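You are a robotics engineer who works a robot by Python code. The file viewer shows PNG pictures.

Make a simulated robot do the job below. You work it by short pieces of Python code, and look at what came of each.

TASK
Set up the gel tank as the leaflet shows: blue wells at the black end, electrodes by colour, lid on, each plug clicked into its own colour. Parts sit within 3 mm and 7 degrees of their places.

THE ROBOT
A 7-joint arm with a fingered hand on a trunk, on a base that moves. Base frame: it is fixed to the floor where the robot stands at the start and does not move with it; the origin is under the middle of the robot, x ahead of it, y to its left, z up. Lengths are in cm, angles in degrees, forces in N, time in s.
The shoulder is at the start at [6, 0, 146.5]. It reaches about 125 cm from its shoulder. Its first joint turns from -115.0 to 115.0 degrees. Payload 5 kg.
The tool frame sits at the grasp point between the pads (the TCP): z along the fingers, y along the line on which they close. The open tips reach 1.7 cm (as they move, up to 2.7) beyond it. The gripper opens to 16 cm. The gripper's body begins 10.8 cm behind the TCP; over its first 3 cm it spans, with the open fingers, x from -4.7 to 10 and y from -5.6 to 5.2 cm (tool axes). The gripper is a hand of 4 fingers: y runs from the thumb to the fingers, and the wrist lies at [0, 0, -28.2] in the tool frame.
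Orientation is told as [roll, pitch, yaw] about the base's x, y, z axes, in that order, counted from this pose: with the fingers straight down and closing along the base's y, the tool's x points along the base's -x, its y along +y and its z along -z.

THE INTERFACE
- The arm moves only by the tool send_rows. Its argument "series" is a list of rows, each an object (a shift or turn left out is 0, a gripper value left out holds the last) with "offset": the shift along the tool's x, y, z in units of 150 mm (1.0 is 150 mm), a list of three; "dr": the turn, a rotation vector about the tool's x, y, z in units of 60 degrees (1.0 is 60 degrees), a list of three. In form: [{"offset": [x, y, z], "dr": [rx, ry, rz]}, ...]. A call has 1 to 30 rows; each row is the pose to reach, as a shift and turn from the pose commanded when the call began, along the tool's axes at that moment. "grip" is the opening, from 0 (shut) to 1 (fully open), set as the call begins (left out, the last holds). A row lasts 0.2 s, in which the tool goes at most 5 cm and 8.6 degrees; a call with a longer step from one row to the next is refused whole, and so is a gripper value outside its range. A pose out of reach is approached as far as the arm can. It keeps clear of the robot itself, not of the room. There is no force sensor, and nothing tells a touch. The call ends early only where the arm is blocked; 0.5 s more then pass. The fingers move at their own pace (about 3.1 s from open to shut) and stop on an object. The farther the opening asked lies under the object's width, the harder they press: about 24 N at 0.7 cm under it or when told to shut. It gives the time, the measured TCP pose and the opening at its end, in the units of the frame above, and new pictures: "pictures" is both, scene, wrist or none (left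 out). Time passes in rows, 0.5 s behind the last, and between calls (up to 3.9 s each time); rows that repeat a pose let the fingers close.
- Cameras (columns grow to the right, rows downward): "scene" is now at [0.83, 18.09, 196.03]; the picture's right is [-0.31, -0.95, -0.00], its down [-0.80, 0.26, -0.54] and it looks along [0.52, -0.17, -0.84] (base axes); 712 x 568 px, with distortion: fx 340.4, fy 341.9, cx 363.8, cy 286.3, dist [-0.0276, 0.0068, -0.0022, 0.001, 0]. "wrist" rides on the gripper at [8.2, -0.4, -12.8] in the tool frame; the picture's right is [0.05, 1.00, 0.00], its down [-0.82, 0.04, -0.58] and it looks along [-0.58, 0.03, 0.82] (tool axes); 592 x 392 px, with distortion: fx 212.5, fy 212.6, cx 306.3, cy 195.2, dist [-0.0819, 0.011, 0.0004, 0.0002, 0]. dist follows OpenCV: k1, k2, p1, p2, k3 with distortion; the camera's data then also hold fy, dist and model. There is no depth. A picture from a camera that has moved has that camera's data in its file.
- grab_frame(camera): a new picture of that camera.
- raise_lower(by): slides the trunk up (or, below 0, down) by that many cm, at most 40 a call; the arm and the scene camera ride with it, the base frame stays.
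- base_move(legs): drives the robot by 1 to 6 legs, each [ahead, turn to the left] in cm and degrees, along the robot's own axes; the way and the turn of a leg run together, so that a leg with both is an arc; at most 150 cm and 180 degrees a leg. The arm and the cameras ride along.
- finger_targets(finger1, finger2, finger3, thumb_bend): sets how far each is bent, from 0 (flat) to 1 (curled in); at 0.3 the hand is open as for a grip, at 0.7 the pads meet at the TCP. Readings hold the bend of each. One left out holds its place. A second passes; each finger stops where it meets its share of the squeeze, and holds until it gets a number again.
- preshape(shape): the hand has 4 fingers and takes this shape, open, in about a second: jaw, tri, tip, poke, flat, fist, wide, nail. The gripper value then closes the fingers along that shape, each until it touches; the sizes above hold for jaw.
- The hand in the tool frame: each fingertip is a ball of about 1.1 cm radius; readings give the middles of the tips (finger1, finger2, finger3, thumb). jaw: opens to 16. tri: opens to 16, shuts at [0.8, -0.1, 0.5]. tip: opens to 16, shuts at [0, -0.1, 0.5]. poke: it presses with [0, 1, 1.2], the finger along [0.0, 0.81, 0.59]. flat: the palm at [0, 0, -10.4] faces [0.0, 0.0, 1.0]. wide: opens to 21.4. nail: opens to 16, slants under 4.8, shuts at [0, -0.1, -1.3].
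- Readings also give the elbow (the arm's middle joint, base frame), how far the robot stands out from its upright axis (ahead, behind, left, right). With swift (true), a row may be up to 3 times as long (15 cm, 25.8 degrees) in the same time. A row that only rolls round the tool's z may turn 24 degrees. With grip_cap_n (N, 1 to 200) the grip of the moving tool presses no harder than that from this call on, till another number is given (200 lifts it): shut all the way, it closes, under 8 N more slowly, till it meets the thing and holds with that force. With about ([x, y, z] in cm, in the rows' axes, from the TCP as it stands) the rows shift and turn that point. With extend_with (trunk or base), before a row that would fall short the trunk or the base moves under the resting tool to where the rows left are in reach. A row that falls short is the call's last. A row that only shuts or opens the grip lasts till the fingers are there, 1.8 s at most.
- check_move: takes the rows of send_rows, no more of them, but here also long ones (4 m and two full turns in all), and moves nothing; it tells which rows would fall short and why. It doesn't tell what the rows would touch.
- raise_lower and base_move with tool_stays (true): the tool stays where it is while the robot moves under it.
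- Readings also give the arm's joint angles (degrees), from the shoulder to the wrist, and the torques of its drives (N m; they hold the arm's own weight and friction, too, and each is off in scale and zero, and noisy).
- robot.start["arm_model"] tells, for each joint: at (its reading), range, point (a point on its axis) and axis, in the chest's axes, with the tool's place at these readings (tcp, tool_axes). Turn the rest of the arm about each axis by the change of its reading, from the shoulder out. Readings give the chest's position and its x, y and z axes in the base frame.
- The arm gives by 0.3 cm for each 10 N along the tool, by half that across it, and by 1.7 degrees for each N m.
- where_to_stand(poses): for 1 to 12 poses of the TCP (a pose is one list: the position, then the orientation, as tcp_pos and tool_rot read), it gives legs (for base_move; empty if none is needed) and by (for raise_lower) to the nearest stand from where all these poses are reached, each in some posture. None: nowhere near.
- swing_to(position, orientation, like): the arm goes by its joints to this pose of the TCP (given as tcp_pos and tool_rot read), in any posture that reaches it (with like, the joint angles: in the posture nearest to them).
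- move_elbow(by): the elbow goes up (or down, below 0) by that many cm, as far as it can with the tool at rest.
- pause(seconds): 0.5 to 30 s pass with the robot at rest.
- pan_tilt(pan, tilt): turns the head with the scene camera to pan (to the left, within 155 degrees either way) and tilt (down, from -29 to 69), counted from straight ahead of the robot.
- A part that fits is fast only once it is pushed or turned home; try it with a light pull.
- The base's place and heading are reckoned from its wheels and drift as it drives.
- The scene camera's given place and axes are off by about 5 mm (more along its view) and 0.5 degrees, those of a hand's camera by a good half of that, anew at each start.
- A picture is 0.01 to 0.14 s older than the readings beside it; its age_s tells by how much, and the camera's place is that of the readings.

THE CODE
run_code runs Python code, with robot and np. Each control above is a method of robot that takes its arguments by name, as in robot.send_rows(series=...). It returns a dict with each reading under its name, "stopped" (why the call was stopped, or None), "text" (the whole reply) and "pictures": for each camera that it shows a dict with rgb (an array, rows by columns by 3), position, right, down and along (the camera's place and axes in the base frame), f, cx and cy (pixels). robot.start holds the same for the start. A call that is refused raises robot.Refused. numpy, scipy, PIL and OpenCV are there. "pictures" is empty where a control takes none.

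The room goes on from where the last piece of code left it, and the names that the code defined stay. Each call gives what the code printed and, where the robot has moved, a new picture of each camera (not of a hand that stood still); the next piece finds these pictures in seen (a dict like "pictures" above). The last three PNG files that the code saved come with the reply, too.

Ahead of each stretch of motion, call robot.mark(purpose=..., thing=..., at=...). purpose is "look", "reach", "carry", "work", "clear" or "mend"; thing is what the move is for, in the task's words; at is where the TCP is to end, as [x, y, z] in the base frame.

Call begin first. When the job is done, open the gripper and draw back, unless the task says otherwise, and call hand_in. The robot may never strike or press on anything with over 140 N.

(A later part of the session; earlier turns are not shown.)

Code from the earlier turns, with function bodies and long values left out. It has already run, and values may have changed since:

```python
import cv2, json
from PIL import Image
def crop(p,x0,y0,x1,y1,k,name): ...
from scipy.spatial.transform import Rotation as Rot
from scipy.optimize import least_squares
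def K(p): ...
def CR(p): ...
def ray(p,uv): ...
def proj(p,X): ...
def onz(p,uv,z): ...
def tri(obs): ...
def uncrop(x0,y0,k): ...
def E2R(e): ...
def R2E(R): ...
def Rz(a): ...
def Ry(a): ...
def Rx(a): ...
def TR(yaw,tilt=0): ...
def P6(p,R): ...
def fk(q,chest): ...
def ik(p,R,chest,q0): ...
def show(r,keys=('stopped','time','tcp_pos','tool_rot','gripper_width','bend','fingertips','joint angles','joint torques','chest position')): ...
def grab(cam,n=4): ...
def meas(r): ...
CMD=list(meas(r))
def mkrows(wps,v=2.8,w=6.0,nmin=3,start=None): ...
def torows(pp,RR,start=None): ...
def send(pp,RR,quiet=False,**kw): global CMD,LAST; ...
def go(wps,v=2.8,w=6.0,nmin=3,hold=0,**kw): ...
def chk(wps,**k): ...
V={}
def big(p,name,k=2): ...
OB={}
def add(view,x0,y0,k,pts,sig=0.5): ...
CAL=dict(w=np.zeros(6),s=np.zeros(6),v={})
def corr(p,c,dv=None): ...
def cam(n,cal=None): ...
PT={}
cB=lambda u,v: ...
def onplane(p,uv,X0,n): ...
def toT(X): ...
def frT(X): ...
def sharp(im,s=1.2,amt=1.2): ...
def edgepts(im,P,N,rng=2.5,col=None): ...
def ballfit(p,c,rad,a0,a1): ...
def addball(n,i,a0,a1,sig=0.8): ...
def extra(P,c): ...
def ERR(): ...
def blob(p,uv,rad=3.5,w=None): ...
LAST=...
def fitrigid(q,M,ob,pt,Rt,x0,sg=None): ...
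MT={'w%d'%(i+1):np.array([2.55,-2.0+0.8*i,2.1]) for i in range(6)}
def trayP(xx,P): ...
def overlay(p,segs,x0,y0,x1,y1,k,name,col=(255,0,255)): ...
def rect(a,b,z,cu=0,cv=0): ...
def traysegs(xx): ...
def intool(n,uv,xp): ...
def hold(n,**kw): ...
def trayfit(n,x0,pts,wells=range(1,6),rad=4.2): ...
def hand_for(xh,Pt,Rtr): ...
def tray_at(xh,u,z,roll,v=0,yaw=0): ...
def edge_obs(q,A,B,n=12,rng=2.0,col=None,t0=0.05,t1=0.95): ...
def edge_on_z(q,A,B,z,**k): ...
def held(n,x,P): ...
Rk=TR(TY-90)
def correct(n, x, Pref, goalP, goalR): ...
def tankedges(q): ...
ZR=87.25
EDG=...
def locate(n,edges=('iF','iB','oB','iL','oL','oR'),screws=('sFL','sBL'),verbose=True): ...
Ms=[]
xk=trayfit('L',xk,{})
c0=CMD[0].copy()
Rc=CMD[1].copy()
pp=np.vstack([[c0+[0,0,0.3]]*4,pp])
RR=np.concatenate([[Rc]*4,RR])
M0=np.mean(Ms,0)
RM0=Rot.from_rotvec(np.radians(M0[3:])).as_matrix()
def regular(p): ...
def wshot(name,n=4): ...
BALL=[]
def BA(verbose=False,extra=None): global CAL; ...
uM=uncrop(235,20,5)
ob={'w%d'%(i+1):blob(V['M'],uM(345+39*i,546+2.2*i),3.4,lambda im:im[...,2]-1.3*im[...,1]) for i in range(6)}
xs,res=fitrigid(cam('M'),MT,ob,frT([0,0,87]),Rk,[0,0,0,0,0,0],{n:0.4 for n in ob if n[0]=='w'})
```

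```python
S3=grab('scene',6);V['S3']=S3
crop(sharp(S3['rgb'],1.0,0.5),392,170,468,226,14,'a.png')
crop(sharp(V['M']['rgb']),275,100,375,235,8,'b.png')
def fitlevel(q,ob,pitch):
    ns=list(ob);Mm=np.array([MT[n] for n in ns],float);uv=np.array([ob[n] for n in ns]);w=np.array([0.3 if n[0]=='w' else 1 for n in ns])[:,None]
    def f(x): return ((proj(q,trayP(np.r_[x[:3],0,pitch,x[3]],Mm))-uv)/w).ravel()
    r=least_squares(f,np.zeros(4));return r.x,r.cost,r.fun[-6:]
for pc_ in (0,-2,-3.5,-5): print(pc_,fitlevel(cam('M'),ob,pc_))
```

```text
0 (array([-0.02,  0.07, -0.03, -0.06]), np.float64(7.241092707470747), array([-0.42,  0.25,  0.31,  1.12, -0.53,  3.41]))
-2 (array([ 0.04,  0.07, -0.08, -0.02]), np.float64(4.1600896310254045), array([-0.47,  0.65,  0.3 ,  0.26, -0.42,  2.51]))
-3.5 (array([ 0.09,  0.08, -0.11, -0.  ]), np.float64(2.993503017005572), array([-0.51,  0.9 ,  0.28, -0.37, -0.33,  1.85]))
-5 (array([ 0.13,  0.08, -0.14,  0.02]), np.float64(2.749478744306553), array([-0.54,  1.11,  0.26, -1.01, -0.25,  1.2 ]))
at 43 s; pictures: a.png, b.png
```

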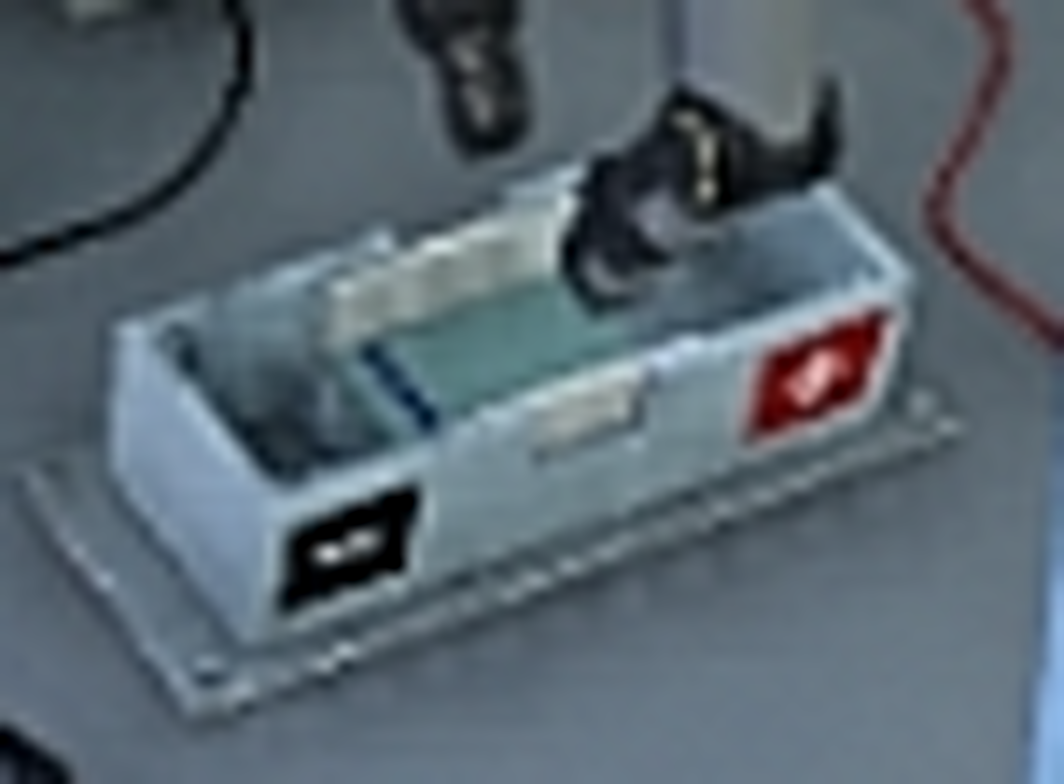

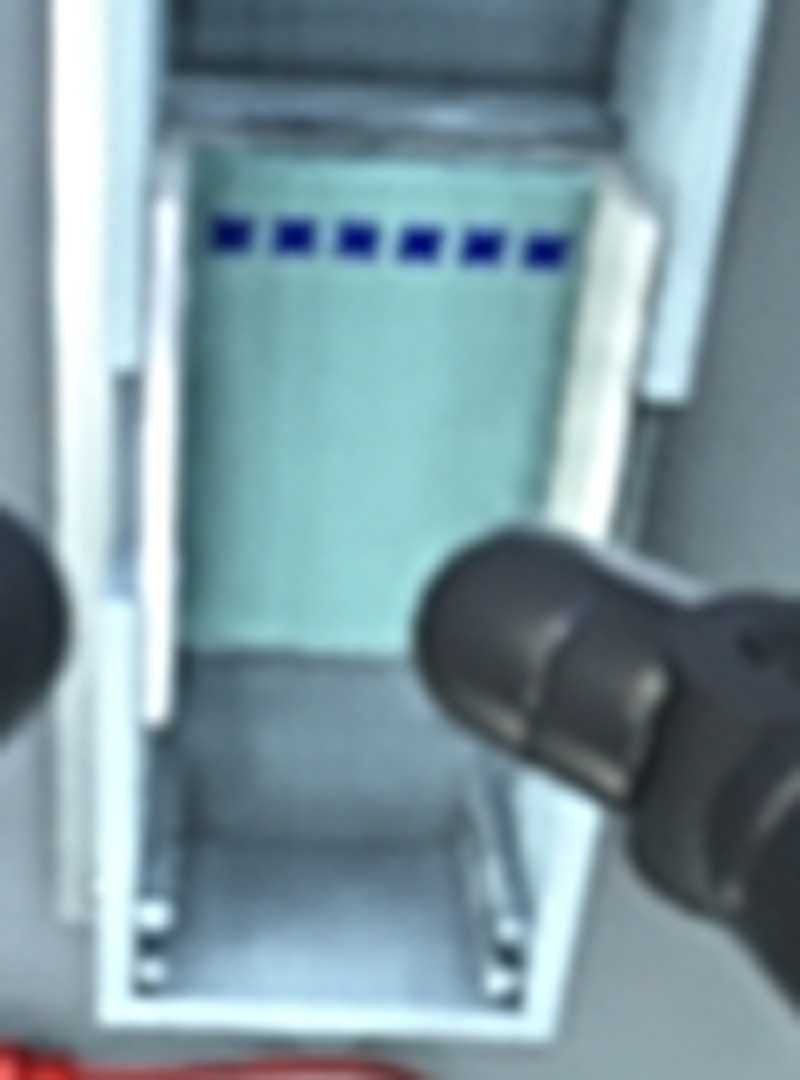

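```python
# register scene view on the tank first
def regscene(n,ref='S1',box=(395,172,465,222)):
    q=cam(n);segs=[([-3.5,8.5,ZR],[-3.5,2,ZR]),([3.5,8.9,ZR],[3.5,2,ZR])]
    return q
q=cam('S3');uS3=uncrop(392,170,14)
for n,uv in dict(labB=(348,550),labR=(820,377),sFL=(207,673),rBL=(120,325),rFR=(913,272)).items(): print(n,proj(q,PT[n])[0]-uS3(*uv))
im=S3['rgb'].astype(np.float32);rb=im[...,0]-im[...,2]
c=cv2.resize(rb[180:210,408:445],None,fx=26,fy=26,interpolation=cv2.INTER_CUBIC);c=np.clip((c+45)*4,0,255).astype(np.uint8);c=cv2.cvtColor(c,cv2.COLOR_GRAY2RGB)
for x_,col in [(np.r_[0,0.07,0.15,0,0,0],(0,255,0)),(xs,(255,0,255))]:
    for sgm in [[[3.6,2.9,0],[-3.6,2.9,0],[-3.6,2.6,0],[-3.6,2.6,2.1],[3.6,2.6,2.1],[3.6,2.6,0],[3.6,2.9,0]]]:
        uv=(proj(q,trayP(x_,sgm))-[408,180]+.5)*26-.5;cv2.polylines(c,[np.round(uv*16).astype(np.int32)],False,col,1,cv2.LINE_AA,4)
Image.fromarray(c).save('a.png')
# gel far edge and wall tip in reference pictures (tray level on the bench) and in M
def lastedge(n,P,Q,col):
    q=cam(n);E=edge_obs(q,P,Q,n=8,rng=3,col=col);return E
Rtr=TR(-113.2);tc=np.mean([PT[n] for n in 'tFL tFR tBL tBR'.split()],0);wc=np.mean([PT['w%d'%i] for i in range(1,7)],0)
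print('wells in tray frame',Rtr.T@(wc-tc),[np.linalg.norm(PT['w6']-PT['w1'])])
for n in 'CD':
    E=edge_obs(cam(n),tc+Rtr@[-3.55,-1.5,2.1],tc+Rtr@[-3.55,1.5,2.1],n=8,rng=3);print(n,'gel end from wells',np.mean([(Rtr.T@(onz(cam(n),e_,wc[2])-wc))[0] for e_ in E]))
    E=edge_obs(cam(n),tc+Rtr@[-3.55,-2.8,0],tc+Rtr@[-3.55,-2.7,0],n=3,rng=3);print(n,'wall tip from wells',np.mean([(Rtr.T@(onz(cam(n),e_,tc[2])-wc))[0] for e_ in E]))
q=cam('M');w1,w6=ob['w1'],ob['w6'];ws=np.array([ob['w%d'%i] for i in range(1,7)])
Eg=edge_obs(q,trayP(xs,[-3.55,-2,2.1]),trayP(xs,[-3.55,0.5,2.1]),n=8,rng=3);Ew=edge_obs(q,trayP(xs,[-3.55,-2.75,0]),trayP(xs,[-3.55,-2.65,0]),n=3,rng=3)
for z in (84.5,84.7,84.9,85.1):
    X=np.array([toT(onz(q,u_,z)) for u_ in ws]);sp=np.polyfit(np.arange(6),X[:,0],1)[0]*5
    print(z,'spacing',round(sp,3),'v wells',X[:,1].mean().round(2),'gel end',np.mean([toT(onz(q,e_,z))[1] for e_ in Eg]).round(2),'wall tip',np.mean([toT(onz(q,e_,z+2.1))[1] for e_ in Ew]).round(2))
```

```text
labB [-0.11 -0.26]
labR [-0.45 -0.08]
sFL [ 0.11 -0.07]
rBL [-0.02  0.02]
rFR [0.04 0.41]
wells in tray frame [2.56 0.01 2.12] [np.float64(4.022094751224944)]
C gel end from wells -6.099186490223967
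C wall tip from wells -6.134862859616675
D gel end from wells -6.070225950957272
D wall tip from wells -6.158440470890346
84.5 spacing 4.091 v wells 2.39 gel end -3.86 wall tip -3.9
84.7 spacing 4.054 v wells 2.45 gel end -3.73 wall tip -3.77
84.9 spacing 4.016 v wells 2.51 gel end -3.61 wall tip -3.63
85.1 spacing 3.979 v wells 2.58 gel end -3.49 wall tip -3.5
at 43 s; pictures: a.png
```

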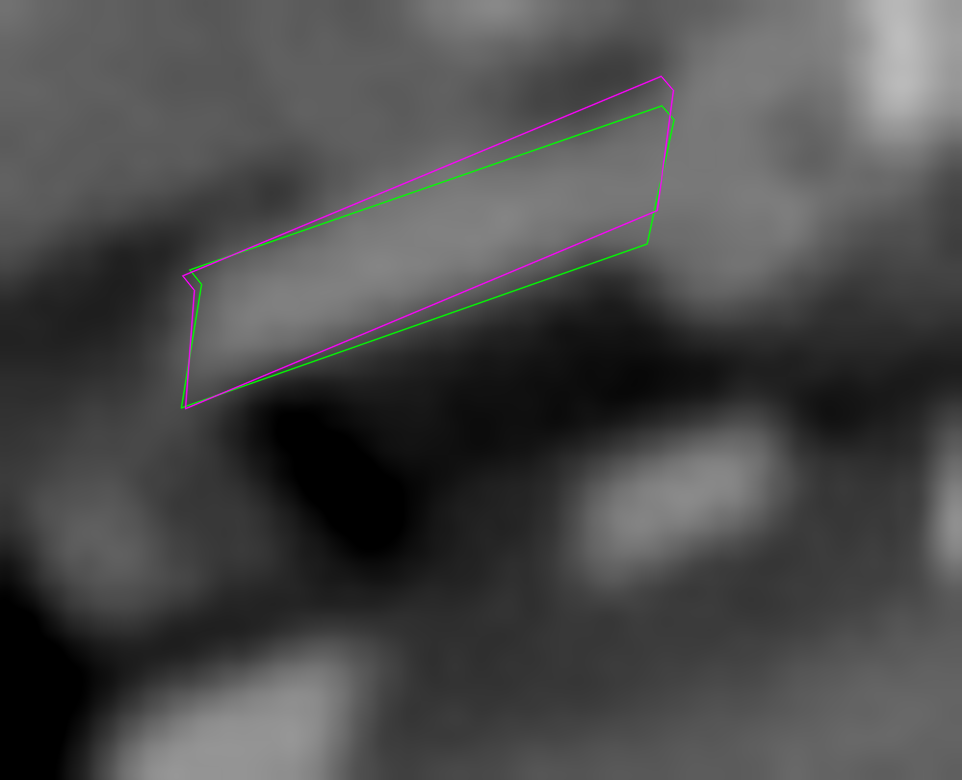

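```python
TC=frT([0.05,0.03,0])
uC=uncrop(225,180,7);uB=uncrop(230,0,6);uAe=uncrop(485,0,7);uD=uncrop(0,0,2)
Rr=Rz(8.9)
def el(n,uv,sock,off=0): return Rr.T@(onplane(cam(n),uv,PT[sock]+Rr@[0,off,0],Rr[:,1])-PT[sock])
print('red C',el('C',uC(912,744),'sockR',-0.2),el('C',uC(1190,660),'sockR',-0.2),'post base',el('C',uC(1040,668),'sockR',0.7))
print('blk C',el('C',uC(733,493),'sockB',-0.2),el('C',uC(1055,378),'sockB',-0.2),'post base',el('C',uC(880,388),'sockB',0.7))
print('red A',el('A',uAe(392,847),'sockR',0.2),el('A',uAe(305,1130),'sockR',0.2),el('A',uAe(362,840),'sockR',-0.2))
print('tri corners',tri([(cam('C'),uC(910,738)),(cam('A'),uAe(378,843))])[0]-PT['sockR'],tri([(cam('C'),uC(1186,655)),(cam('B'),uB(650,1103))])[0]-PT['sockR'])
print('post top',[Rr.T@(onz(cam('B'),uB(*u_),PT['sockR'][2])-PT['sockR']) for u_ in [(532,1078),(610,1078),(571,1117)]],[Rr.T@(onz(cam('B'),uB(*u_),PT['sockB'][2])-PT['sockB']) for u_ in [(908,765),(998,755),(952,808)]])
print('rack wall top',el('C',uC(700,360),'sockB',0.5),el('C',uC(880,620),'sockR',0.5))
print('lid',[PT[n] for n in 'lidFL lidFR lidBL lidBR holeL holeR hand'.split()],np.linalg.norm(PT['holeL']-PT['holeR']))
crop(V['D'],305,220,410,325,9,'a.png')
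```

```text
red C [-2.81 -0.2  -2.3 ] [ 3.02 -0.2  -2.32] post base [ 0.28  0.7  -2.55]
blk C [-2.81 -0.2  -2.26] [ 2.98 -0.2  -2.28] post base [ 0.32  0.7  -2.54]
red A [-2.79  0.2  -2.33] [ 3.    0.2  -2.26] [-2.94 -0.2  -2.56]
tri corners [-2.81 -0.5  -2.38] [ 2.95  0.32 -2.44]
post top [array([-0.57, -0.57,  0.  ]), array([0.54, 0.52, 0.  ]), array([ 0.66, -0.65,  0.  ])] [array([-0.51, -0.59,  0.  ]), array([0.46, 0.64, 0.  ]), array([ 0.69, -0.48,  0.  ])]
rack wall top [-2.92  0.5  -4.92] [-2.82  0.5  -4.9 ]
lid [array([59.14, 16.6 , 82.26]), array([60.88, -1.54, 82.45]), array([66.56, 17.47, 82.32]), array([68.12, -0.87, 82.55]), array([62.99, 15.49, 82.37]), array([64.34,  0.4 , 82.42]), array([63.58,  8.03, 85.1 ])] 15.148694601517267
at 43 s; pictures: a.png
```

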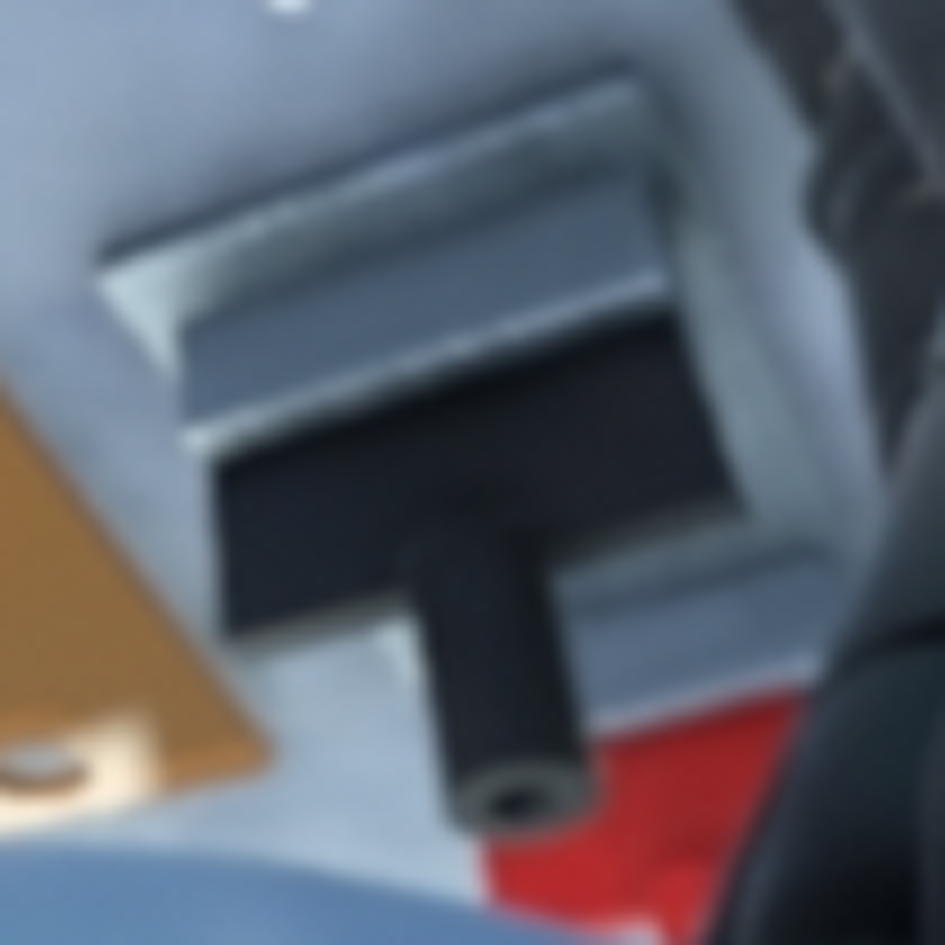

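```python
E0=np.array([-0.10,-0.09,-0.15])
Rrack=TR(8.9-90)
postR=PT['sockR']+Rr@[0.08,0,0];gR=postR+[0,0,-0.36]
robot.mark(purpose='reach',thing='red electrode',at=[float(v) for v in gR])
r=go([(gR+[0.6,-7,5]-E0,Rrack),(gR+[0,0,3]-E0,Rrack),(gR-E0,Rrack)],v=2.6)
wshot('N');crop(V['N'],235,110,400,260,7,'b.png')
```

```text
{'stopped': None, 'time': 46.9, 'tcp_pos': [74.58, 1.65, 88.89], 'tool_rot': [0.0, 0.1, -81.2], 'gripper_width': 2.92, 'bend': [0.02, 0.63, 0.02, 0.63], 'fingertips': [[3.07, 12.37, -1.47], [-0.05, 2.55, 0.56], [-2.92, 12.42, -1.4], [-0.09, -2.84, 0.42]], 'joint angles': [1.1, 42.1, 3.3, 99.9, -3.5, 38.1, -4.7], 'joint torques': [-0.39, -56.33, -1.51, -12.63, 0.09, 0.32, -0.42], 'chest position': [-0.08, -0.06, 116.52]}
err [ 0.13 -0.11 -0.06] [ 0.1   0.02 -0.1 ] rows 16
at 47 s; pictures: scene, wrist, b.png
```

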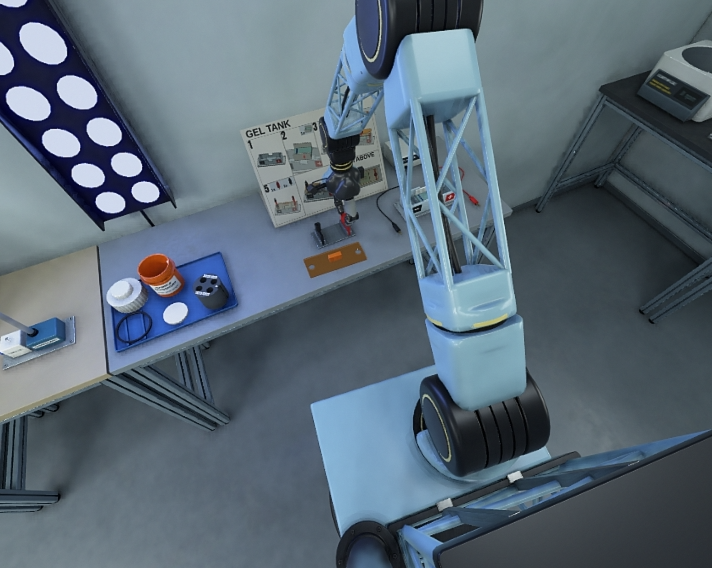

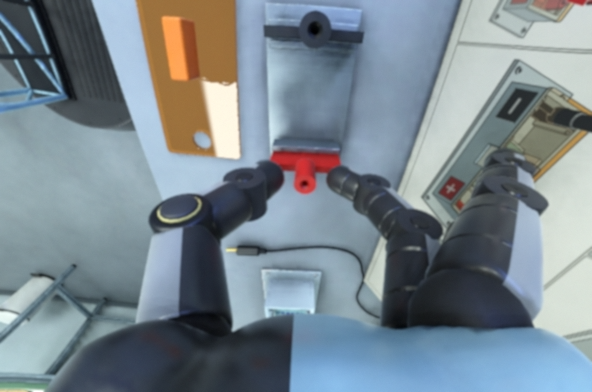

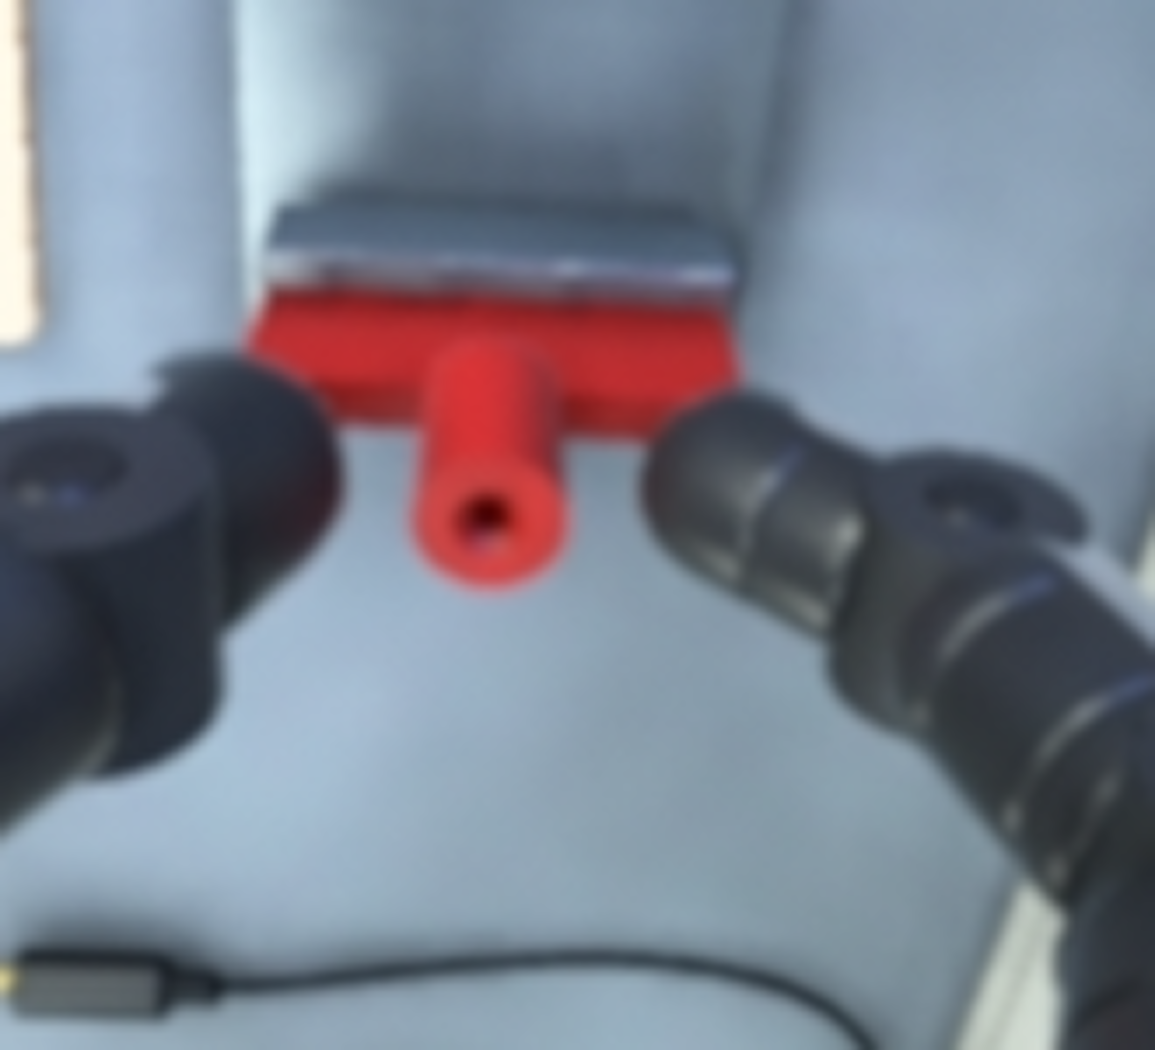

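```python
uN=uncrop(235,110,7);q=corr(V['N'],CAL['w']);pt,Rt=V['N']['tcp']
X=onz(q,uN(490,523),PT['sockR'][2]);loc=Rt.T@(X-pt);print(X,loc)
crop(sharp(np.clip(V['N']['rgb']*1.6,0,255).astype(np.uint8)),255,0,375,60,9,'a.png')
if abs(loc[0])<0.15:
    r=hold(1,grip=0.0);wshot('O');crop(V['O'],235,110,400,260,7,'b.png')
```

```text
[74.45  1.6  89.16] [-0.05 -0.06 -0.26]
{'stopped': None, 'time': 48.6, 'tcp_pos': [74.57, 1.64, 88.92], 'tool_rot': [0.0, 0.1, -81.2], 'gripper_width': 1.16, 'bend': [0.15, 0.68, 0.15, 0.67], 'fingertips': [[2.97, 10.87, -0.23], [0.02, 1.49, 0.58], [-2.92, 10.83, -0.2], [-0.03, -1.74, 0.28]], 'joint angles': [1.1, 42.1, 3.3, 99.9, -3.4, 38.1, -4.7], 'joint torques': [-0.81, -56.28, -1.69, -13.68, -0.12, 0.28, -0.32], 'chest position': [-0.1, -0.06, 116.52]}
err [ 0.12 -0.12 -0.03] [ 0.1   0.02 -0.1 ] rows 1
at 49 s; pictures: scene, wrist, a.png, b.png
```

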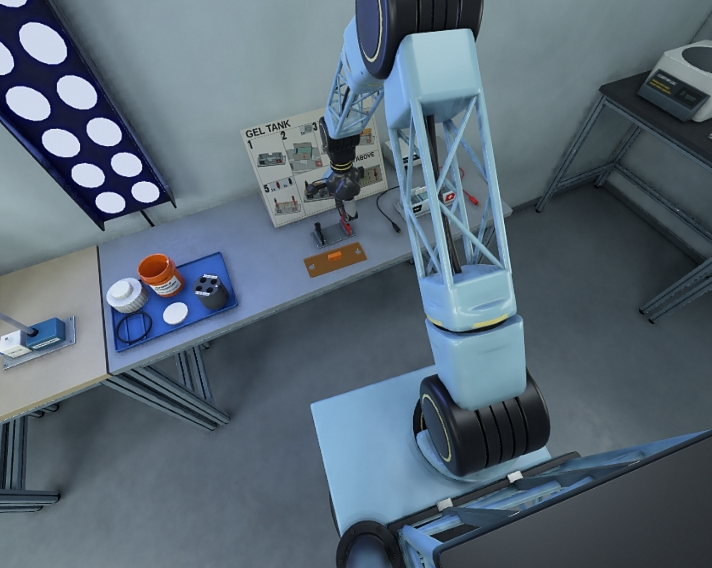

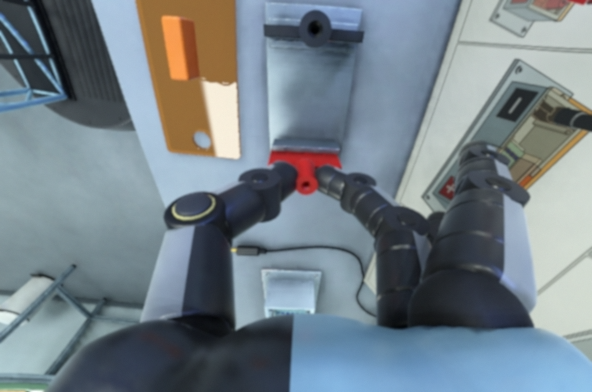

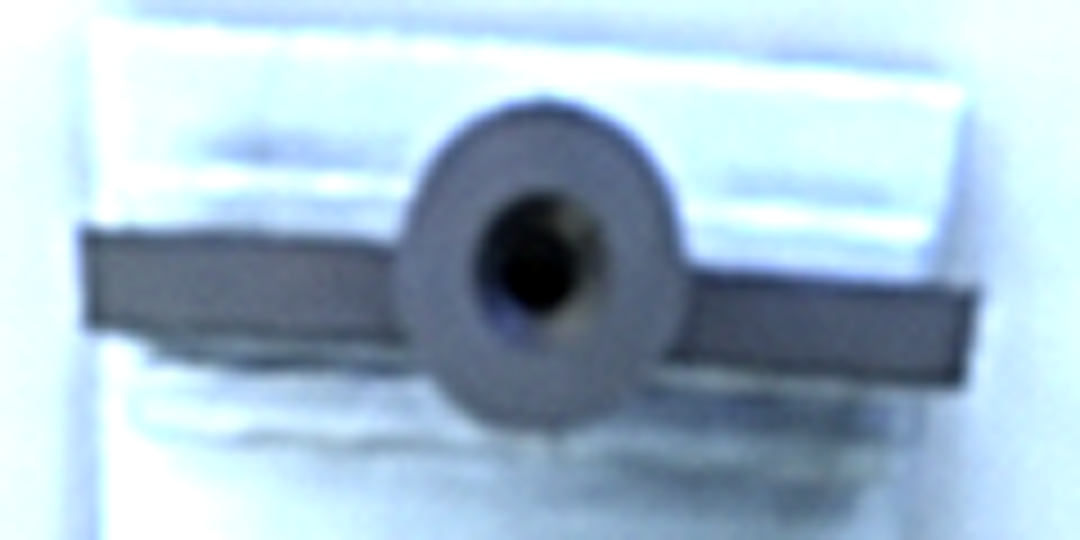

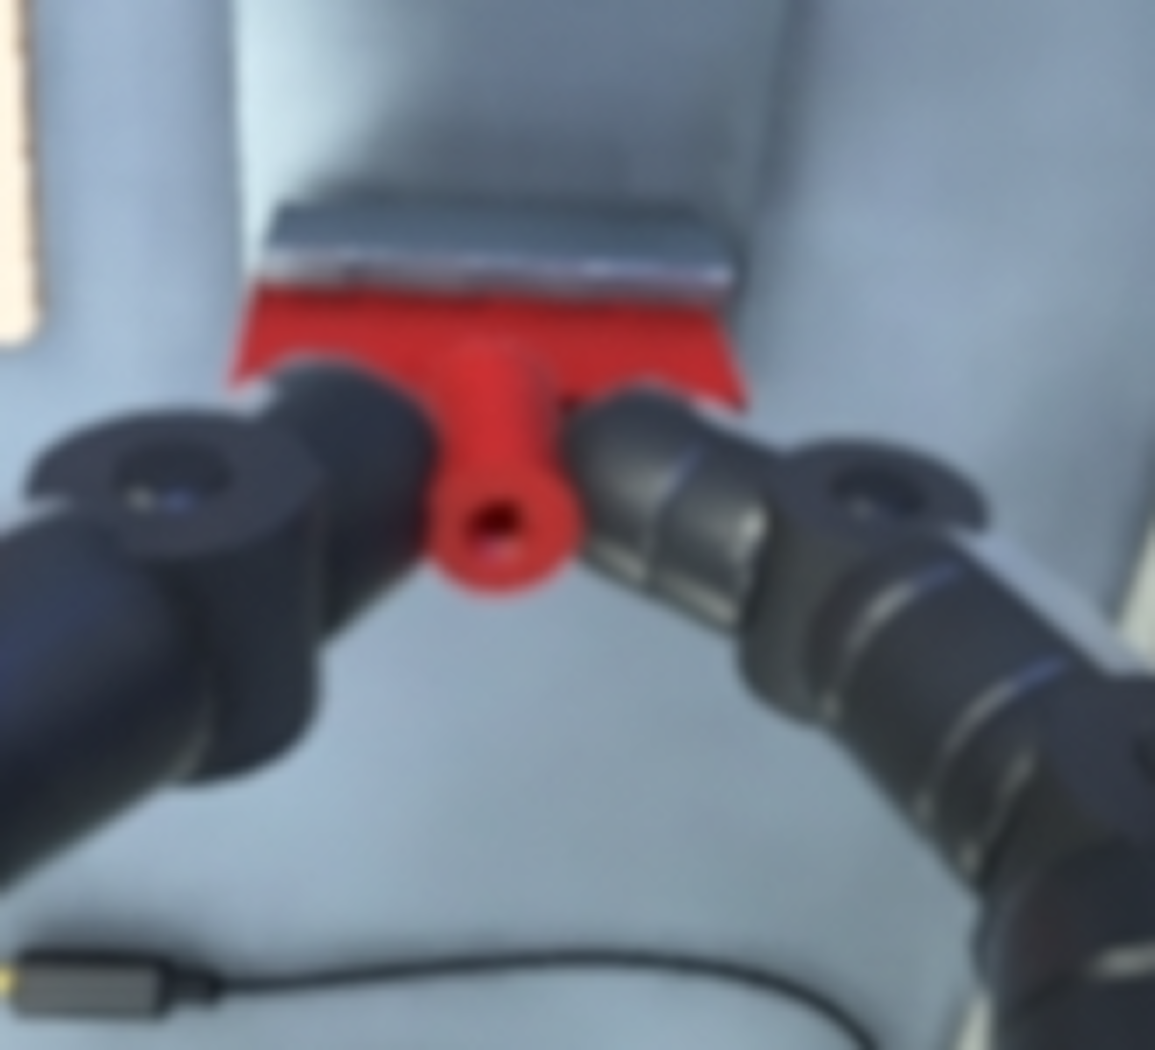

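```python
robot.mark(purpose='carry',thing='red electrode',at=[float(v) for v in frT([0,-7.58,89.2])])
c0=CMD[0].copy();hov=frT([0,-7.58,94.3])-E0
r=go([(c0+[0,0,3.2],Rrack),(c0+[0.6,-5,7],Rrack),(hov+[-0.6,5,1.8],Rk),(hov,Rk)],v=2.6)
wshot('P');crop(V['P'],235,40,400,230,6,'b.png')
```

```text
{'stopped': None, 'time': 53.2, 'tcp_pos': [79.0, -36.17, 94.42], 'tool_rot': [0.0, -0.1, -81.6], 'gripper_width': 1.16, 'bend': [0.26, 0.68, 0.27, 0.67], 'fingertips': [[2.98, 9.51, 0.42], [0.02, 1.49, 0.58], [-2.99, 9.55, 0.44], [-0.03, -1.74, 0.28]], 'joint angles': [28.0, 50.1, 2.8, 74.7, -2.7, 55.1, -32.9], 'joint torques': [-1.13, -64.06, -2.73, -17.05, -0.39, 0.37, -0.14], 'chest position': [-0.1, -0.07, 116.52]}
err [-0.02 -0.1  -0.03] [-0.1  -0.01  0.15] rows 20
at 53 s; pictures: scene, wrist, b.png
```

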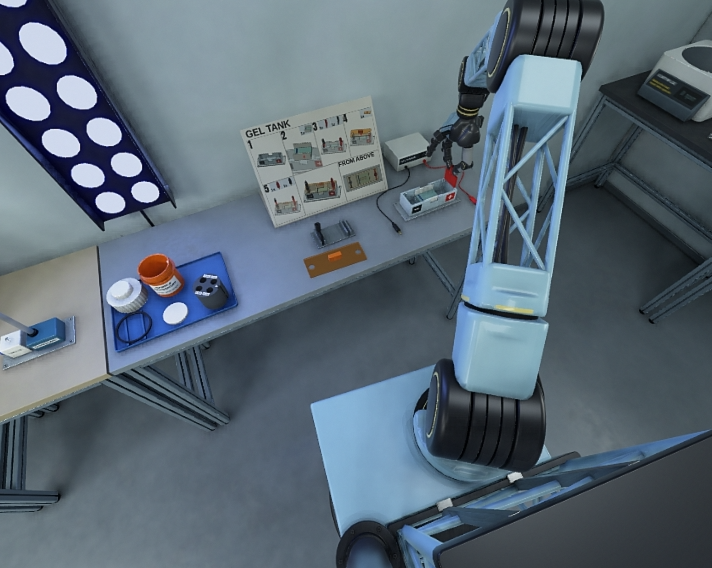

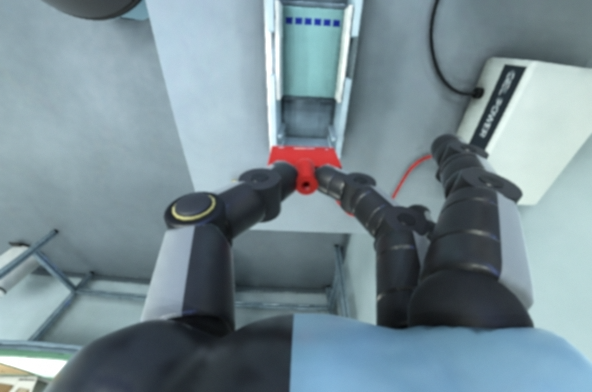

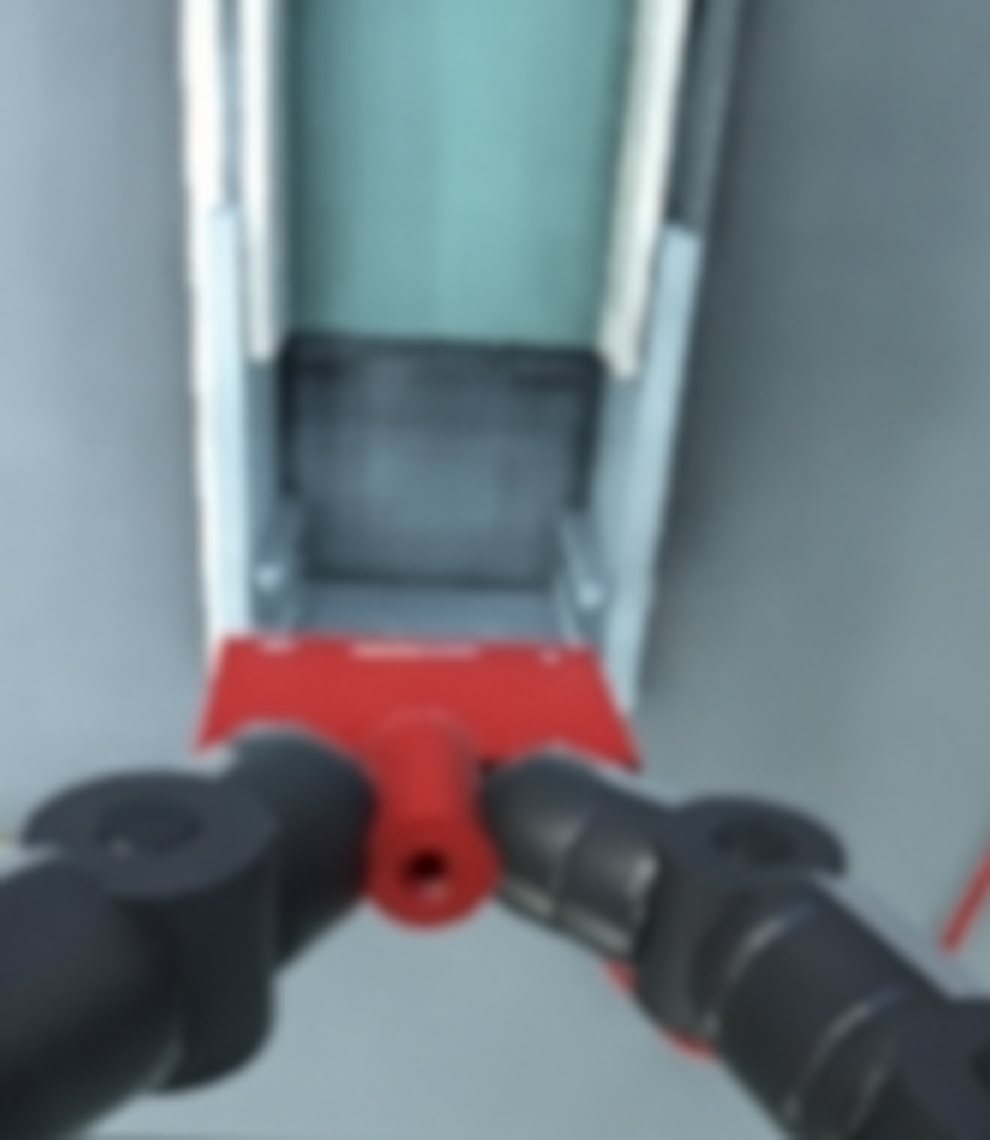

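```python
uK=uncrop(255,0,9);qN=cam('N');zt=PT['sockB'][2]
cor=[Rr.T@(onz(qN,uK(*u_),zt-2.35)-PT['sockB']) for u_ in [(80,229),(84,331),(981,289),(964,388)]];print(cor)
print([Rr.T@(onz(qN,uK(*u_),zt)-PT['sockB']) for u_ in [(395,265),(692,275),(545,97),(538,436),(474,262),(608,268),(543,190),(538,345)]])
red=lambda im:im[...,0]-0.5*(im[...,1]+im[...,2])
def silfit(n,segs,circles,x0,prior,sig,col=None,rng=2.5,iters=3,H0=None):
    # pose of a held body (in tool frame) from straight edges and circles given in body frame
    p=V[n];q=corr(p,CAL['w']);pt,Rt=p['tcp'];x=np.array(x0,float)
    def W(x,P): return pt+(Rot.from_rotvec(np.radians(x[3:6])).apply(np.array(P,float))+x[:3])@Rt.T
    for it in range(iters):
        sg_=segs(x);eo=[edge_obs(q,*W(x,sg),n=10,rng=rng,t0=0,t1=1) for sg in sg_];co=[]
        for (cz,rad,a0,a1) in circles:
            an=np.radians(np.linspace(a0,a1,14));P=W(x,np.c_[rad*np.cos(an),rad*np.sin(an),cz+0*an]);uv=proj(q,P);c=proj(q,W(x,[0,0,cz]))[0];N=uv-c;N/=np.linalg.norm(N,axis=1)[:,None]
            E,st=edgepts(p['rgb'],uv,N,rng);co.append(E[st>4])
        def f(x):
            o=[(x-prior)/sig]
            for sg,E in zip(segs(x),eo):
                if len(E)<3: continue
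                A,B=W(x,sg);nn=np.cross(A-q['position'],B-q['position']);nn/=np.linalg.norm(nn)
                o.append(np.array([ray(q,e_)@nn for e_ in E])*213/(0.15*np.sqrt(len(E))))
            Rb=Rt@Rot.from_rotvec(np.radians(x[3:6])).as_matrix()
            for (cz,rad,a0,a1),E in zip(circles,co):
                if len(E)<3: continue
                c=W(x,[0,0,cz]);o.append(np.array([np.linalg.norm(onplane(q,e_,c,Rb[:,2])-c)-rad for e_ in E])*14/(0.15*np.sqrt(len(E))))
            return np.concatenate(o)
        rr=least_squares(f,x,loss='soft_l1');x=rr.x;rng=2.0
    sd=np.sqrt(np.diag(np.linalg.inv(rr.jac.T@rr.jac)));print('fit',x,'sd',sd,'cost',round(rr.cost,2),[len(E) for E in eo+co]);return x
def elsegs(x):
    H=x[6];w_=x[7];t=0.28
    return [[[t,-2.6,H],[t,2.6,H]],[[t,-w_,H-.4],[t,-w_,3.0]],[[t,w_,H-.4],[t,w_,3.0]]]
pri=np.array([-0.05,0.0,-0.3,2.5,0,0,6.5,2.9])
xe=silfit('P',elsegs,[(0,0.78,125,235)],pri,pri,np.array([.15,.3,.08,5,2.5,3,.15,.04]))
def elwire(n,x):
    H=x[6];w_=x[7];return [held(n,x[:6],P) for P in ([[.28,-w_,2.35],[.28,-w_,H],[.28,w_,H],[.28,w_,2.35],[-.28,w_,2.35],[-.28,-w_,2.35],[.28,-w_,2.35]],[[.78*np.cos(a),.78*np.sin(a),0] for a in np.linspace(0,6.284,20)])]
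# camera over the tank: rim edges, notch corners, ribs
uP=uncrop(235,40,6)
for v in 'EFGIJKLM':
    pass
q=cam('P')
for A,B in [([-2.97,-3.9,ZR],[-2.97,-7.5,ZR]),([2.97,-4.2,ZR],[2.97,-7.5,ZR]),([3.5,-2,ZR],[3.5,-7.5,ZR])]:
    print(A,np.round(edge_on_z(q,A,B,ZR,rng=3)[:,0],2))
print('ribs',toT(onz(q,uP(268,577),86.96)),toT(onz(q,uP(591,594),86.96)),toT(PT['rib1']),toT(PT['rib2']))
for v in 'MP':
    q=cam(v);print(v,'notch',edge_on_z(q,[3.15,-1.55,ZR],[3.35,-1.55,ZR],ZR,n=3,rng=3)[:,1],edge_on_z(q,[3.15,1.55,ZR],[3.35,1.55,ZR],ZR,n=3,rng=3)[:,1],edge_on_z(q,[-3.15,-1.55,ZR],[-3.35,-1.55,ZR],ZR,n=3,rng=3)[:,1],edge_on_z(q,[-3.15,1.55,ZR],[-3.35,1.55,ZR],ZR,n=3,rng=3)[:,1])
    ws=[blob(V[v],proj(q,frT([0.02+(-2.01+0.804*i),2.47,84.87]))[0],3.6,lambda im:im[...,2]-1.3*im[...,1]) for i in range(6)]
    print(np.array([toT(onz(q,u_,84.87)) for u_ in ws])[:,:2].T)
for P in ([0,-2.9,xe[6]],[0,2.9,xe[6]],[0,0,0]): print(toT(held('P',xe[:6],P)))
overlay(cam('P'),elwire('P',xe)+[frT(rect(3.5,8.97,ZR)),frT(rect(2.97,8.44,ZR))],255,90,365,205,9,'a.png',(0,255,0))
```

```text
[array([-2.77,  0.21, -2.35]), array([-2.76, -0.36, -2.35]), array([ 3.07,  0.2 , -2.35]), array([ 3.06, -0.36, -2.35])]
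[array([-0.64, -0.08,  0.  ]), array([ 0.98, -0.04,  0.  ]), array([0.12, 0.72, 0.  ]), array([ 0.2 , -0.86,  0.  ]), array([-0.21, -0.05,  0.  ]), array([ 0.52, -0.03,  0.  ]), array([0.14, 0.3 , 0.  ]), array([ 0.17, -0.42,  0.  ])]
fit [-0.06  0.03 -0.31  2.99 -0.7  -0.42  6.46  2.92] sd [0.05 0.02 0.07 0.3  0.61 0.53 0.14 0.02] cost 8.27 [6, 10, 10, 14]
[-2.97, -3.9, 87.25] [-2.9  -2.9  -2.9  -2.9  -2.89 -2.88 -2.89 -2.88 -2.87 -2.9  -2.92 -2.89]
[2.97, -4.2, 87.25] [2.66 2.74 2.86 3.04 3.12 3.1  3.05]
[3.5, -2, 87.25] [3.63 3.63 3.63 3.64 3.64 3.64 3.65 3.66 3.65 3.63 3.68 3.64]
ribs [-2.59 -7.06 86.96] [ 2.75 -7.04 86.96] [ 2.7  -7.12 86.96] [ 2.69 -8.2  86.93]
M notch [-1.83] [1.53 1.52 1.52] [-1.61 -1.61 -1.62] [1.51 1.52 1.52]
[[-1.99 -1.18 -0.38  0.43  1.23  2.03]
 [ 2.46  2.47  2.48  2.48  2.49  2.48]]
P notch [-1.43 -1.43 -1.47] [1.52 1.55 1.57] [-1.67 -1.51 -1.54] [1.58 1.46 1.49]
[[-1.97 -1.16 -0.36  0.46  1.26  2.06]
 [ 2.54  2.54  2.55  2.56  2.56  2.57]]
[-3.09 -7.84 88.36]
[ 2.7  -7.79 88.07]
[ 0.13 -7.72 94.67]
at 53 s; pictures: a.png
```

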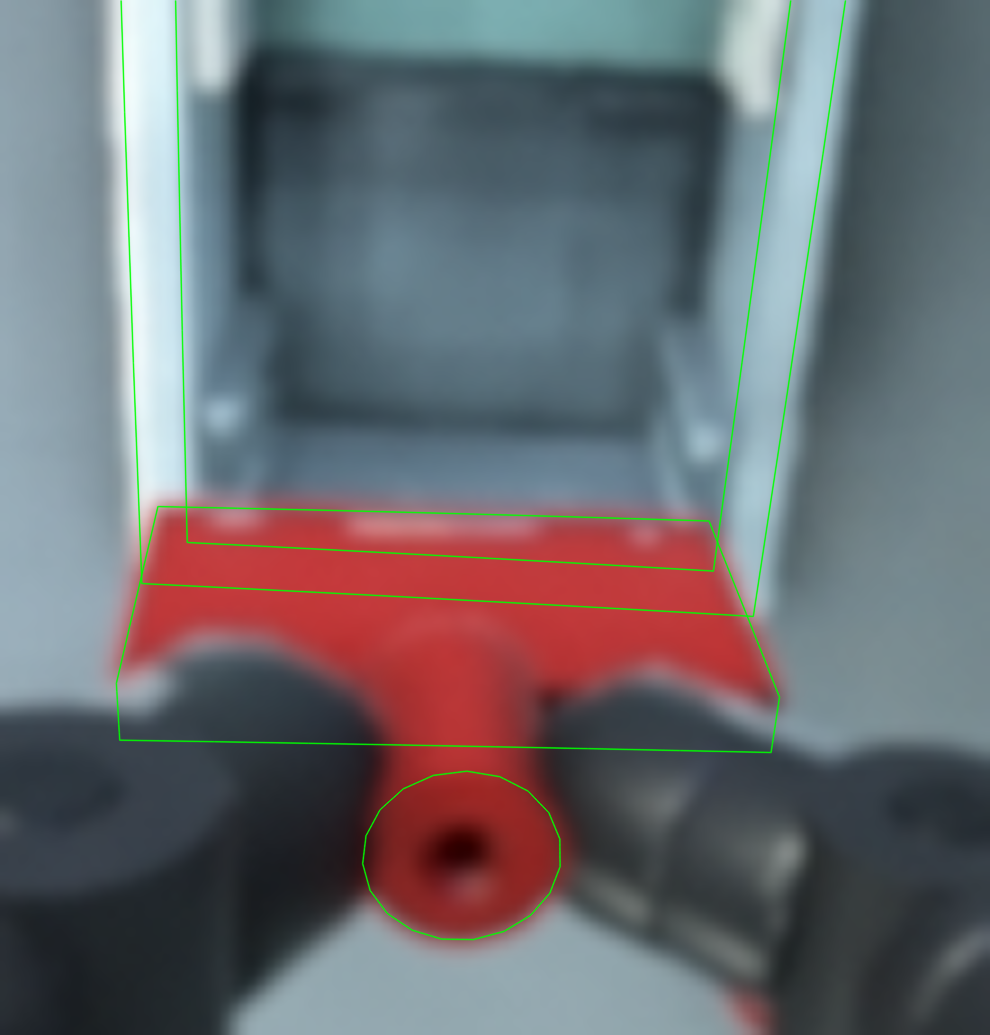

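```python
TC=frT([0.0,-0.04,0])
for n in 'rFL rFR rBL rBR rib1 rib2 rib3 rib4 rib5 rib6'.split(): print(n,toT(PT[n]),end=' ')
print()
wellf=lambda im:im[...,2]-1.3*im[...,1]
q=cam('M')
for i in range(6): PT['v%d'%i]=onz(q,blob(V['M'],proj(q,frT([0.02+(-2.01+0.804*i),2.51,84.87]))[0],3.6,wellf),84.87)
EDG.update(iF2=([-2.97,-3.9,ZR],[-2.97,-6.8,ZR]),oB2=([3.5,-2,ZR],[3.5,-7,ZR]),nB=([3.1,-1.5,ZR],[3.4,-1.5,ZR]),nF=([-3.1,-1.55,ZR],[-3.4,-1.55,ZR]))
def locate(n,edges=('iF','iB','oB','iL','oL','oR'),screws=('sFL','sBL'),wells=False,pts={},verbose=True,rng=2.0,dv0=None):
    p=V[n];dv=np.zeros(6) if dv0 is None else np.array(dv0)
    for it in range(3):
        q=corr(p,CAL['w'],dv);so={k:(np.array(v),.5) for k,v in pts.items()}
        for k in screws:
            pr=proj(q,PT[k])[0]
            if 6<pr[0]<585 and 6<pr[1]<385: so[k]=(blob(p,pr,4.0 if it==0 else 2.5,lambda im:-im.mean(-1)),.4)
        if wells:
            for i in range(6):
                pr=proj(q,PT['v%d'%i])[0]
                if 7<pr[1]<385: so['v%d'%i]=(blob(p,pr,4.0,wellf),.8)
        eo={k:edge_obs(q,frT(EDG[k][0]),frT(EDG[k][1]),rng=rng) for k in edges} if (it or not so) else {}
        def f(d):
            q=corr(p,CAL['w'],d);o=[d/np.array([.12,.12,.07,.1,.1,.1])]
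            for k,(uv,sg) in so.items(): o.append((proj(q,PT[k])[0]-uv)/sg)
            for k,E in eo.items():
                if len(E)<4: continue
                A,B=frT(EDG[k][0]),frT(EDG[k][1]);nn=np.cross(A-q['position'],B-q['position']);nn/=np.linalg.norm(nn)
                o.append(np.array([ray(q,e_)@nn for e_ in E])*213/(0.3*np.sqrt(len(E))))
            return np.concatenate(o)
        rr=least_squares(f,dv,loss='soft_l1');dv=rr.x
    CAL['v'][n]=dv
    if verbose: print(n,'dv',dv,'cost',round(rr.cost,2),{k:len(E) for k,E in eo.items()},list(so))
locate('P',('iF2','oB2'),(),True,dict(rib1=uP(591,594)))
for P in ([0,-2.9,xe[6]],[0,2.9,xe[6]],[0,0,0]): print(toT(held('P',xe[:6],P)))
p_,R_=correct('P',xe[:6],[0,0,xe[6]],frT([0,-7.6,87.5]),Rk);print(p_-CMD[0],R2E(R_))
r=go([(p_,R_)],v=0.6)
wshot('Q');locate('Q',('iF2','oB2'),(),True)
xq=silfit('Q',elsegs,[(0,0.78,125,235)],xe,pri,np.array([.15,.3,.08,5,2.5,3,.15,.04]))
for P in ([0,-2.9,xq[6]],[0,2.9,xq[6]],[0,0,0]): print(toT(held('Q',xq[:6],P)))
crop(sharp(V['Q']['rgb'],1.2,0.8),255,90,365,205,9,'a.png')
```

```text
rFL [-3.44  8.95 87.39] rFR [-3.43 -8.94 87.33] rBL [ 3.51  9.   87.22] rBR [ 3.62 -8.99 87.28] rib1 [ 2.7  -7.08 86.96] rib2 [ 2.69 -8.16 86.93] rib3 [ 2.68  7.1  86.93] rib4 [ 2.68  8.13 87.  ] rib5 [-2.74  7.04 87.  ] rib6 [-2.75  8.08 87.03] 
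P dv [-0.07 -0.09 -0.03 -0.01 -0.01 -0.07] cost 4.13 {'iF2': 12, 'oB2': 12} ['rib1', 'v0', 'v1', 'v2', 'v3', 'v4', 'v5']
[-3.17 -7.88 88.33]
[ 2.62 -7.83 88.04]
[ 0.05 -7.76 94.64]
[-0.06  0.15 -0.68] [  2.92   0.88 -82.18]
{'stopped': None, 'time': 54.2, 'tcp_pos': [78.95, -36.04, 93.59], 'tool_rot': [2.7, 1.0, -82.2], 'gripper_width': 1.16, 'bend': [0.26, 0.68, 0.27, 0.67], 'fingertips': [[2.98, 9.51, 0.42], [0.02, 1.49, 0.58], [-2.99, 9.55, 0.44], [-0.03, -1.74, 0.28]], 'joint angles': [29.5, 49.6, 4.1, 76.7, -1.1, 52.0, -34.0], 'joint torques': [-0.45, -64.34, -0.86, -17.71, 0.16, 0.3, -0.41], 'chest position': [-0.1, -0.1, 116.52]}
err [-0.01 -0.13 -0.18] [ 0.09  0.24 -0.01] rows 3
Q dv [ 0.02 -0.04 -0.04 -0.   -0.02 -0.07] cost 2.32 {'iF2': 12, 'oB2': 12} ['v0', 'v1', 'v2', 'v3', 'v4', 'v5']
fit [-0.05  0.04 -0.31  3.29 -0.41 -0.1   6.49  2.92] sd [0.05 0.02 0.07 0.29 0.58 0.62 0.13 0.02] cost 2.56 [9, 10, 10, 14]
[-2.94 -7.45 87.48]
[ 2.86 -7.5  87.41]
[ 0.03 -7.55 93.93]
at 54 s; pictures: scene, wrist, a.png
```

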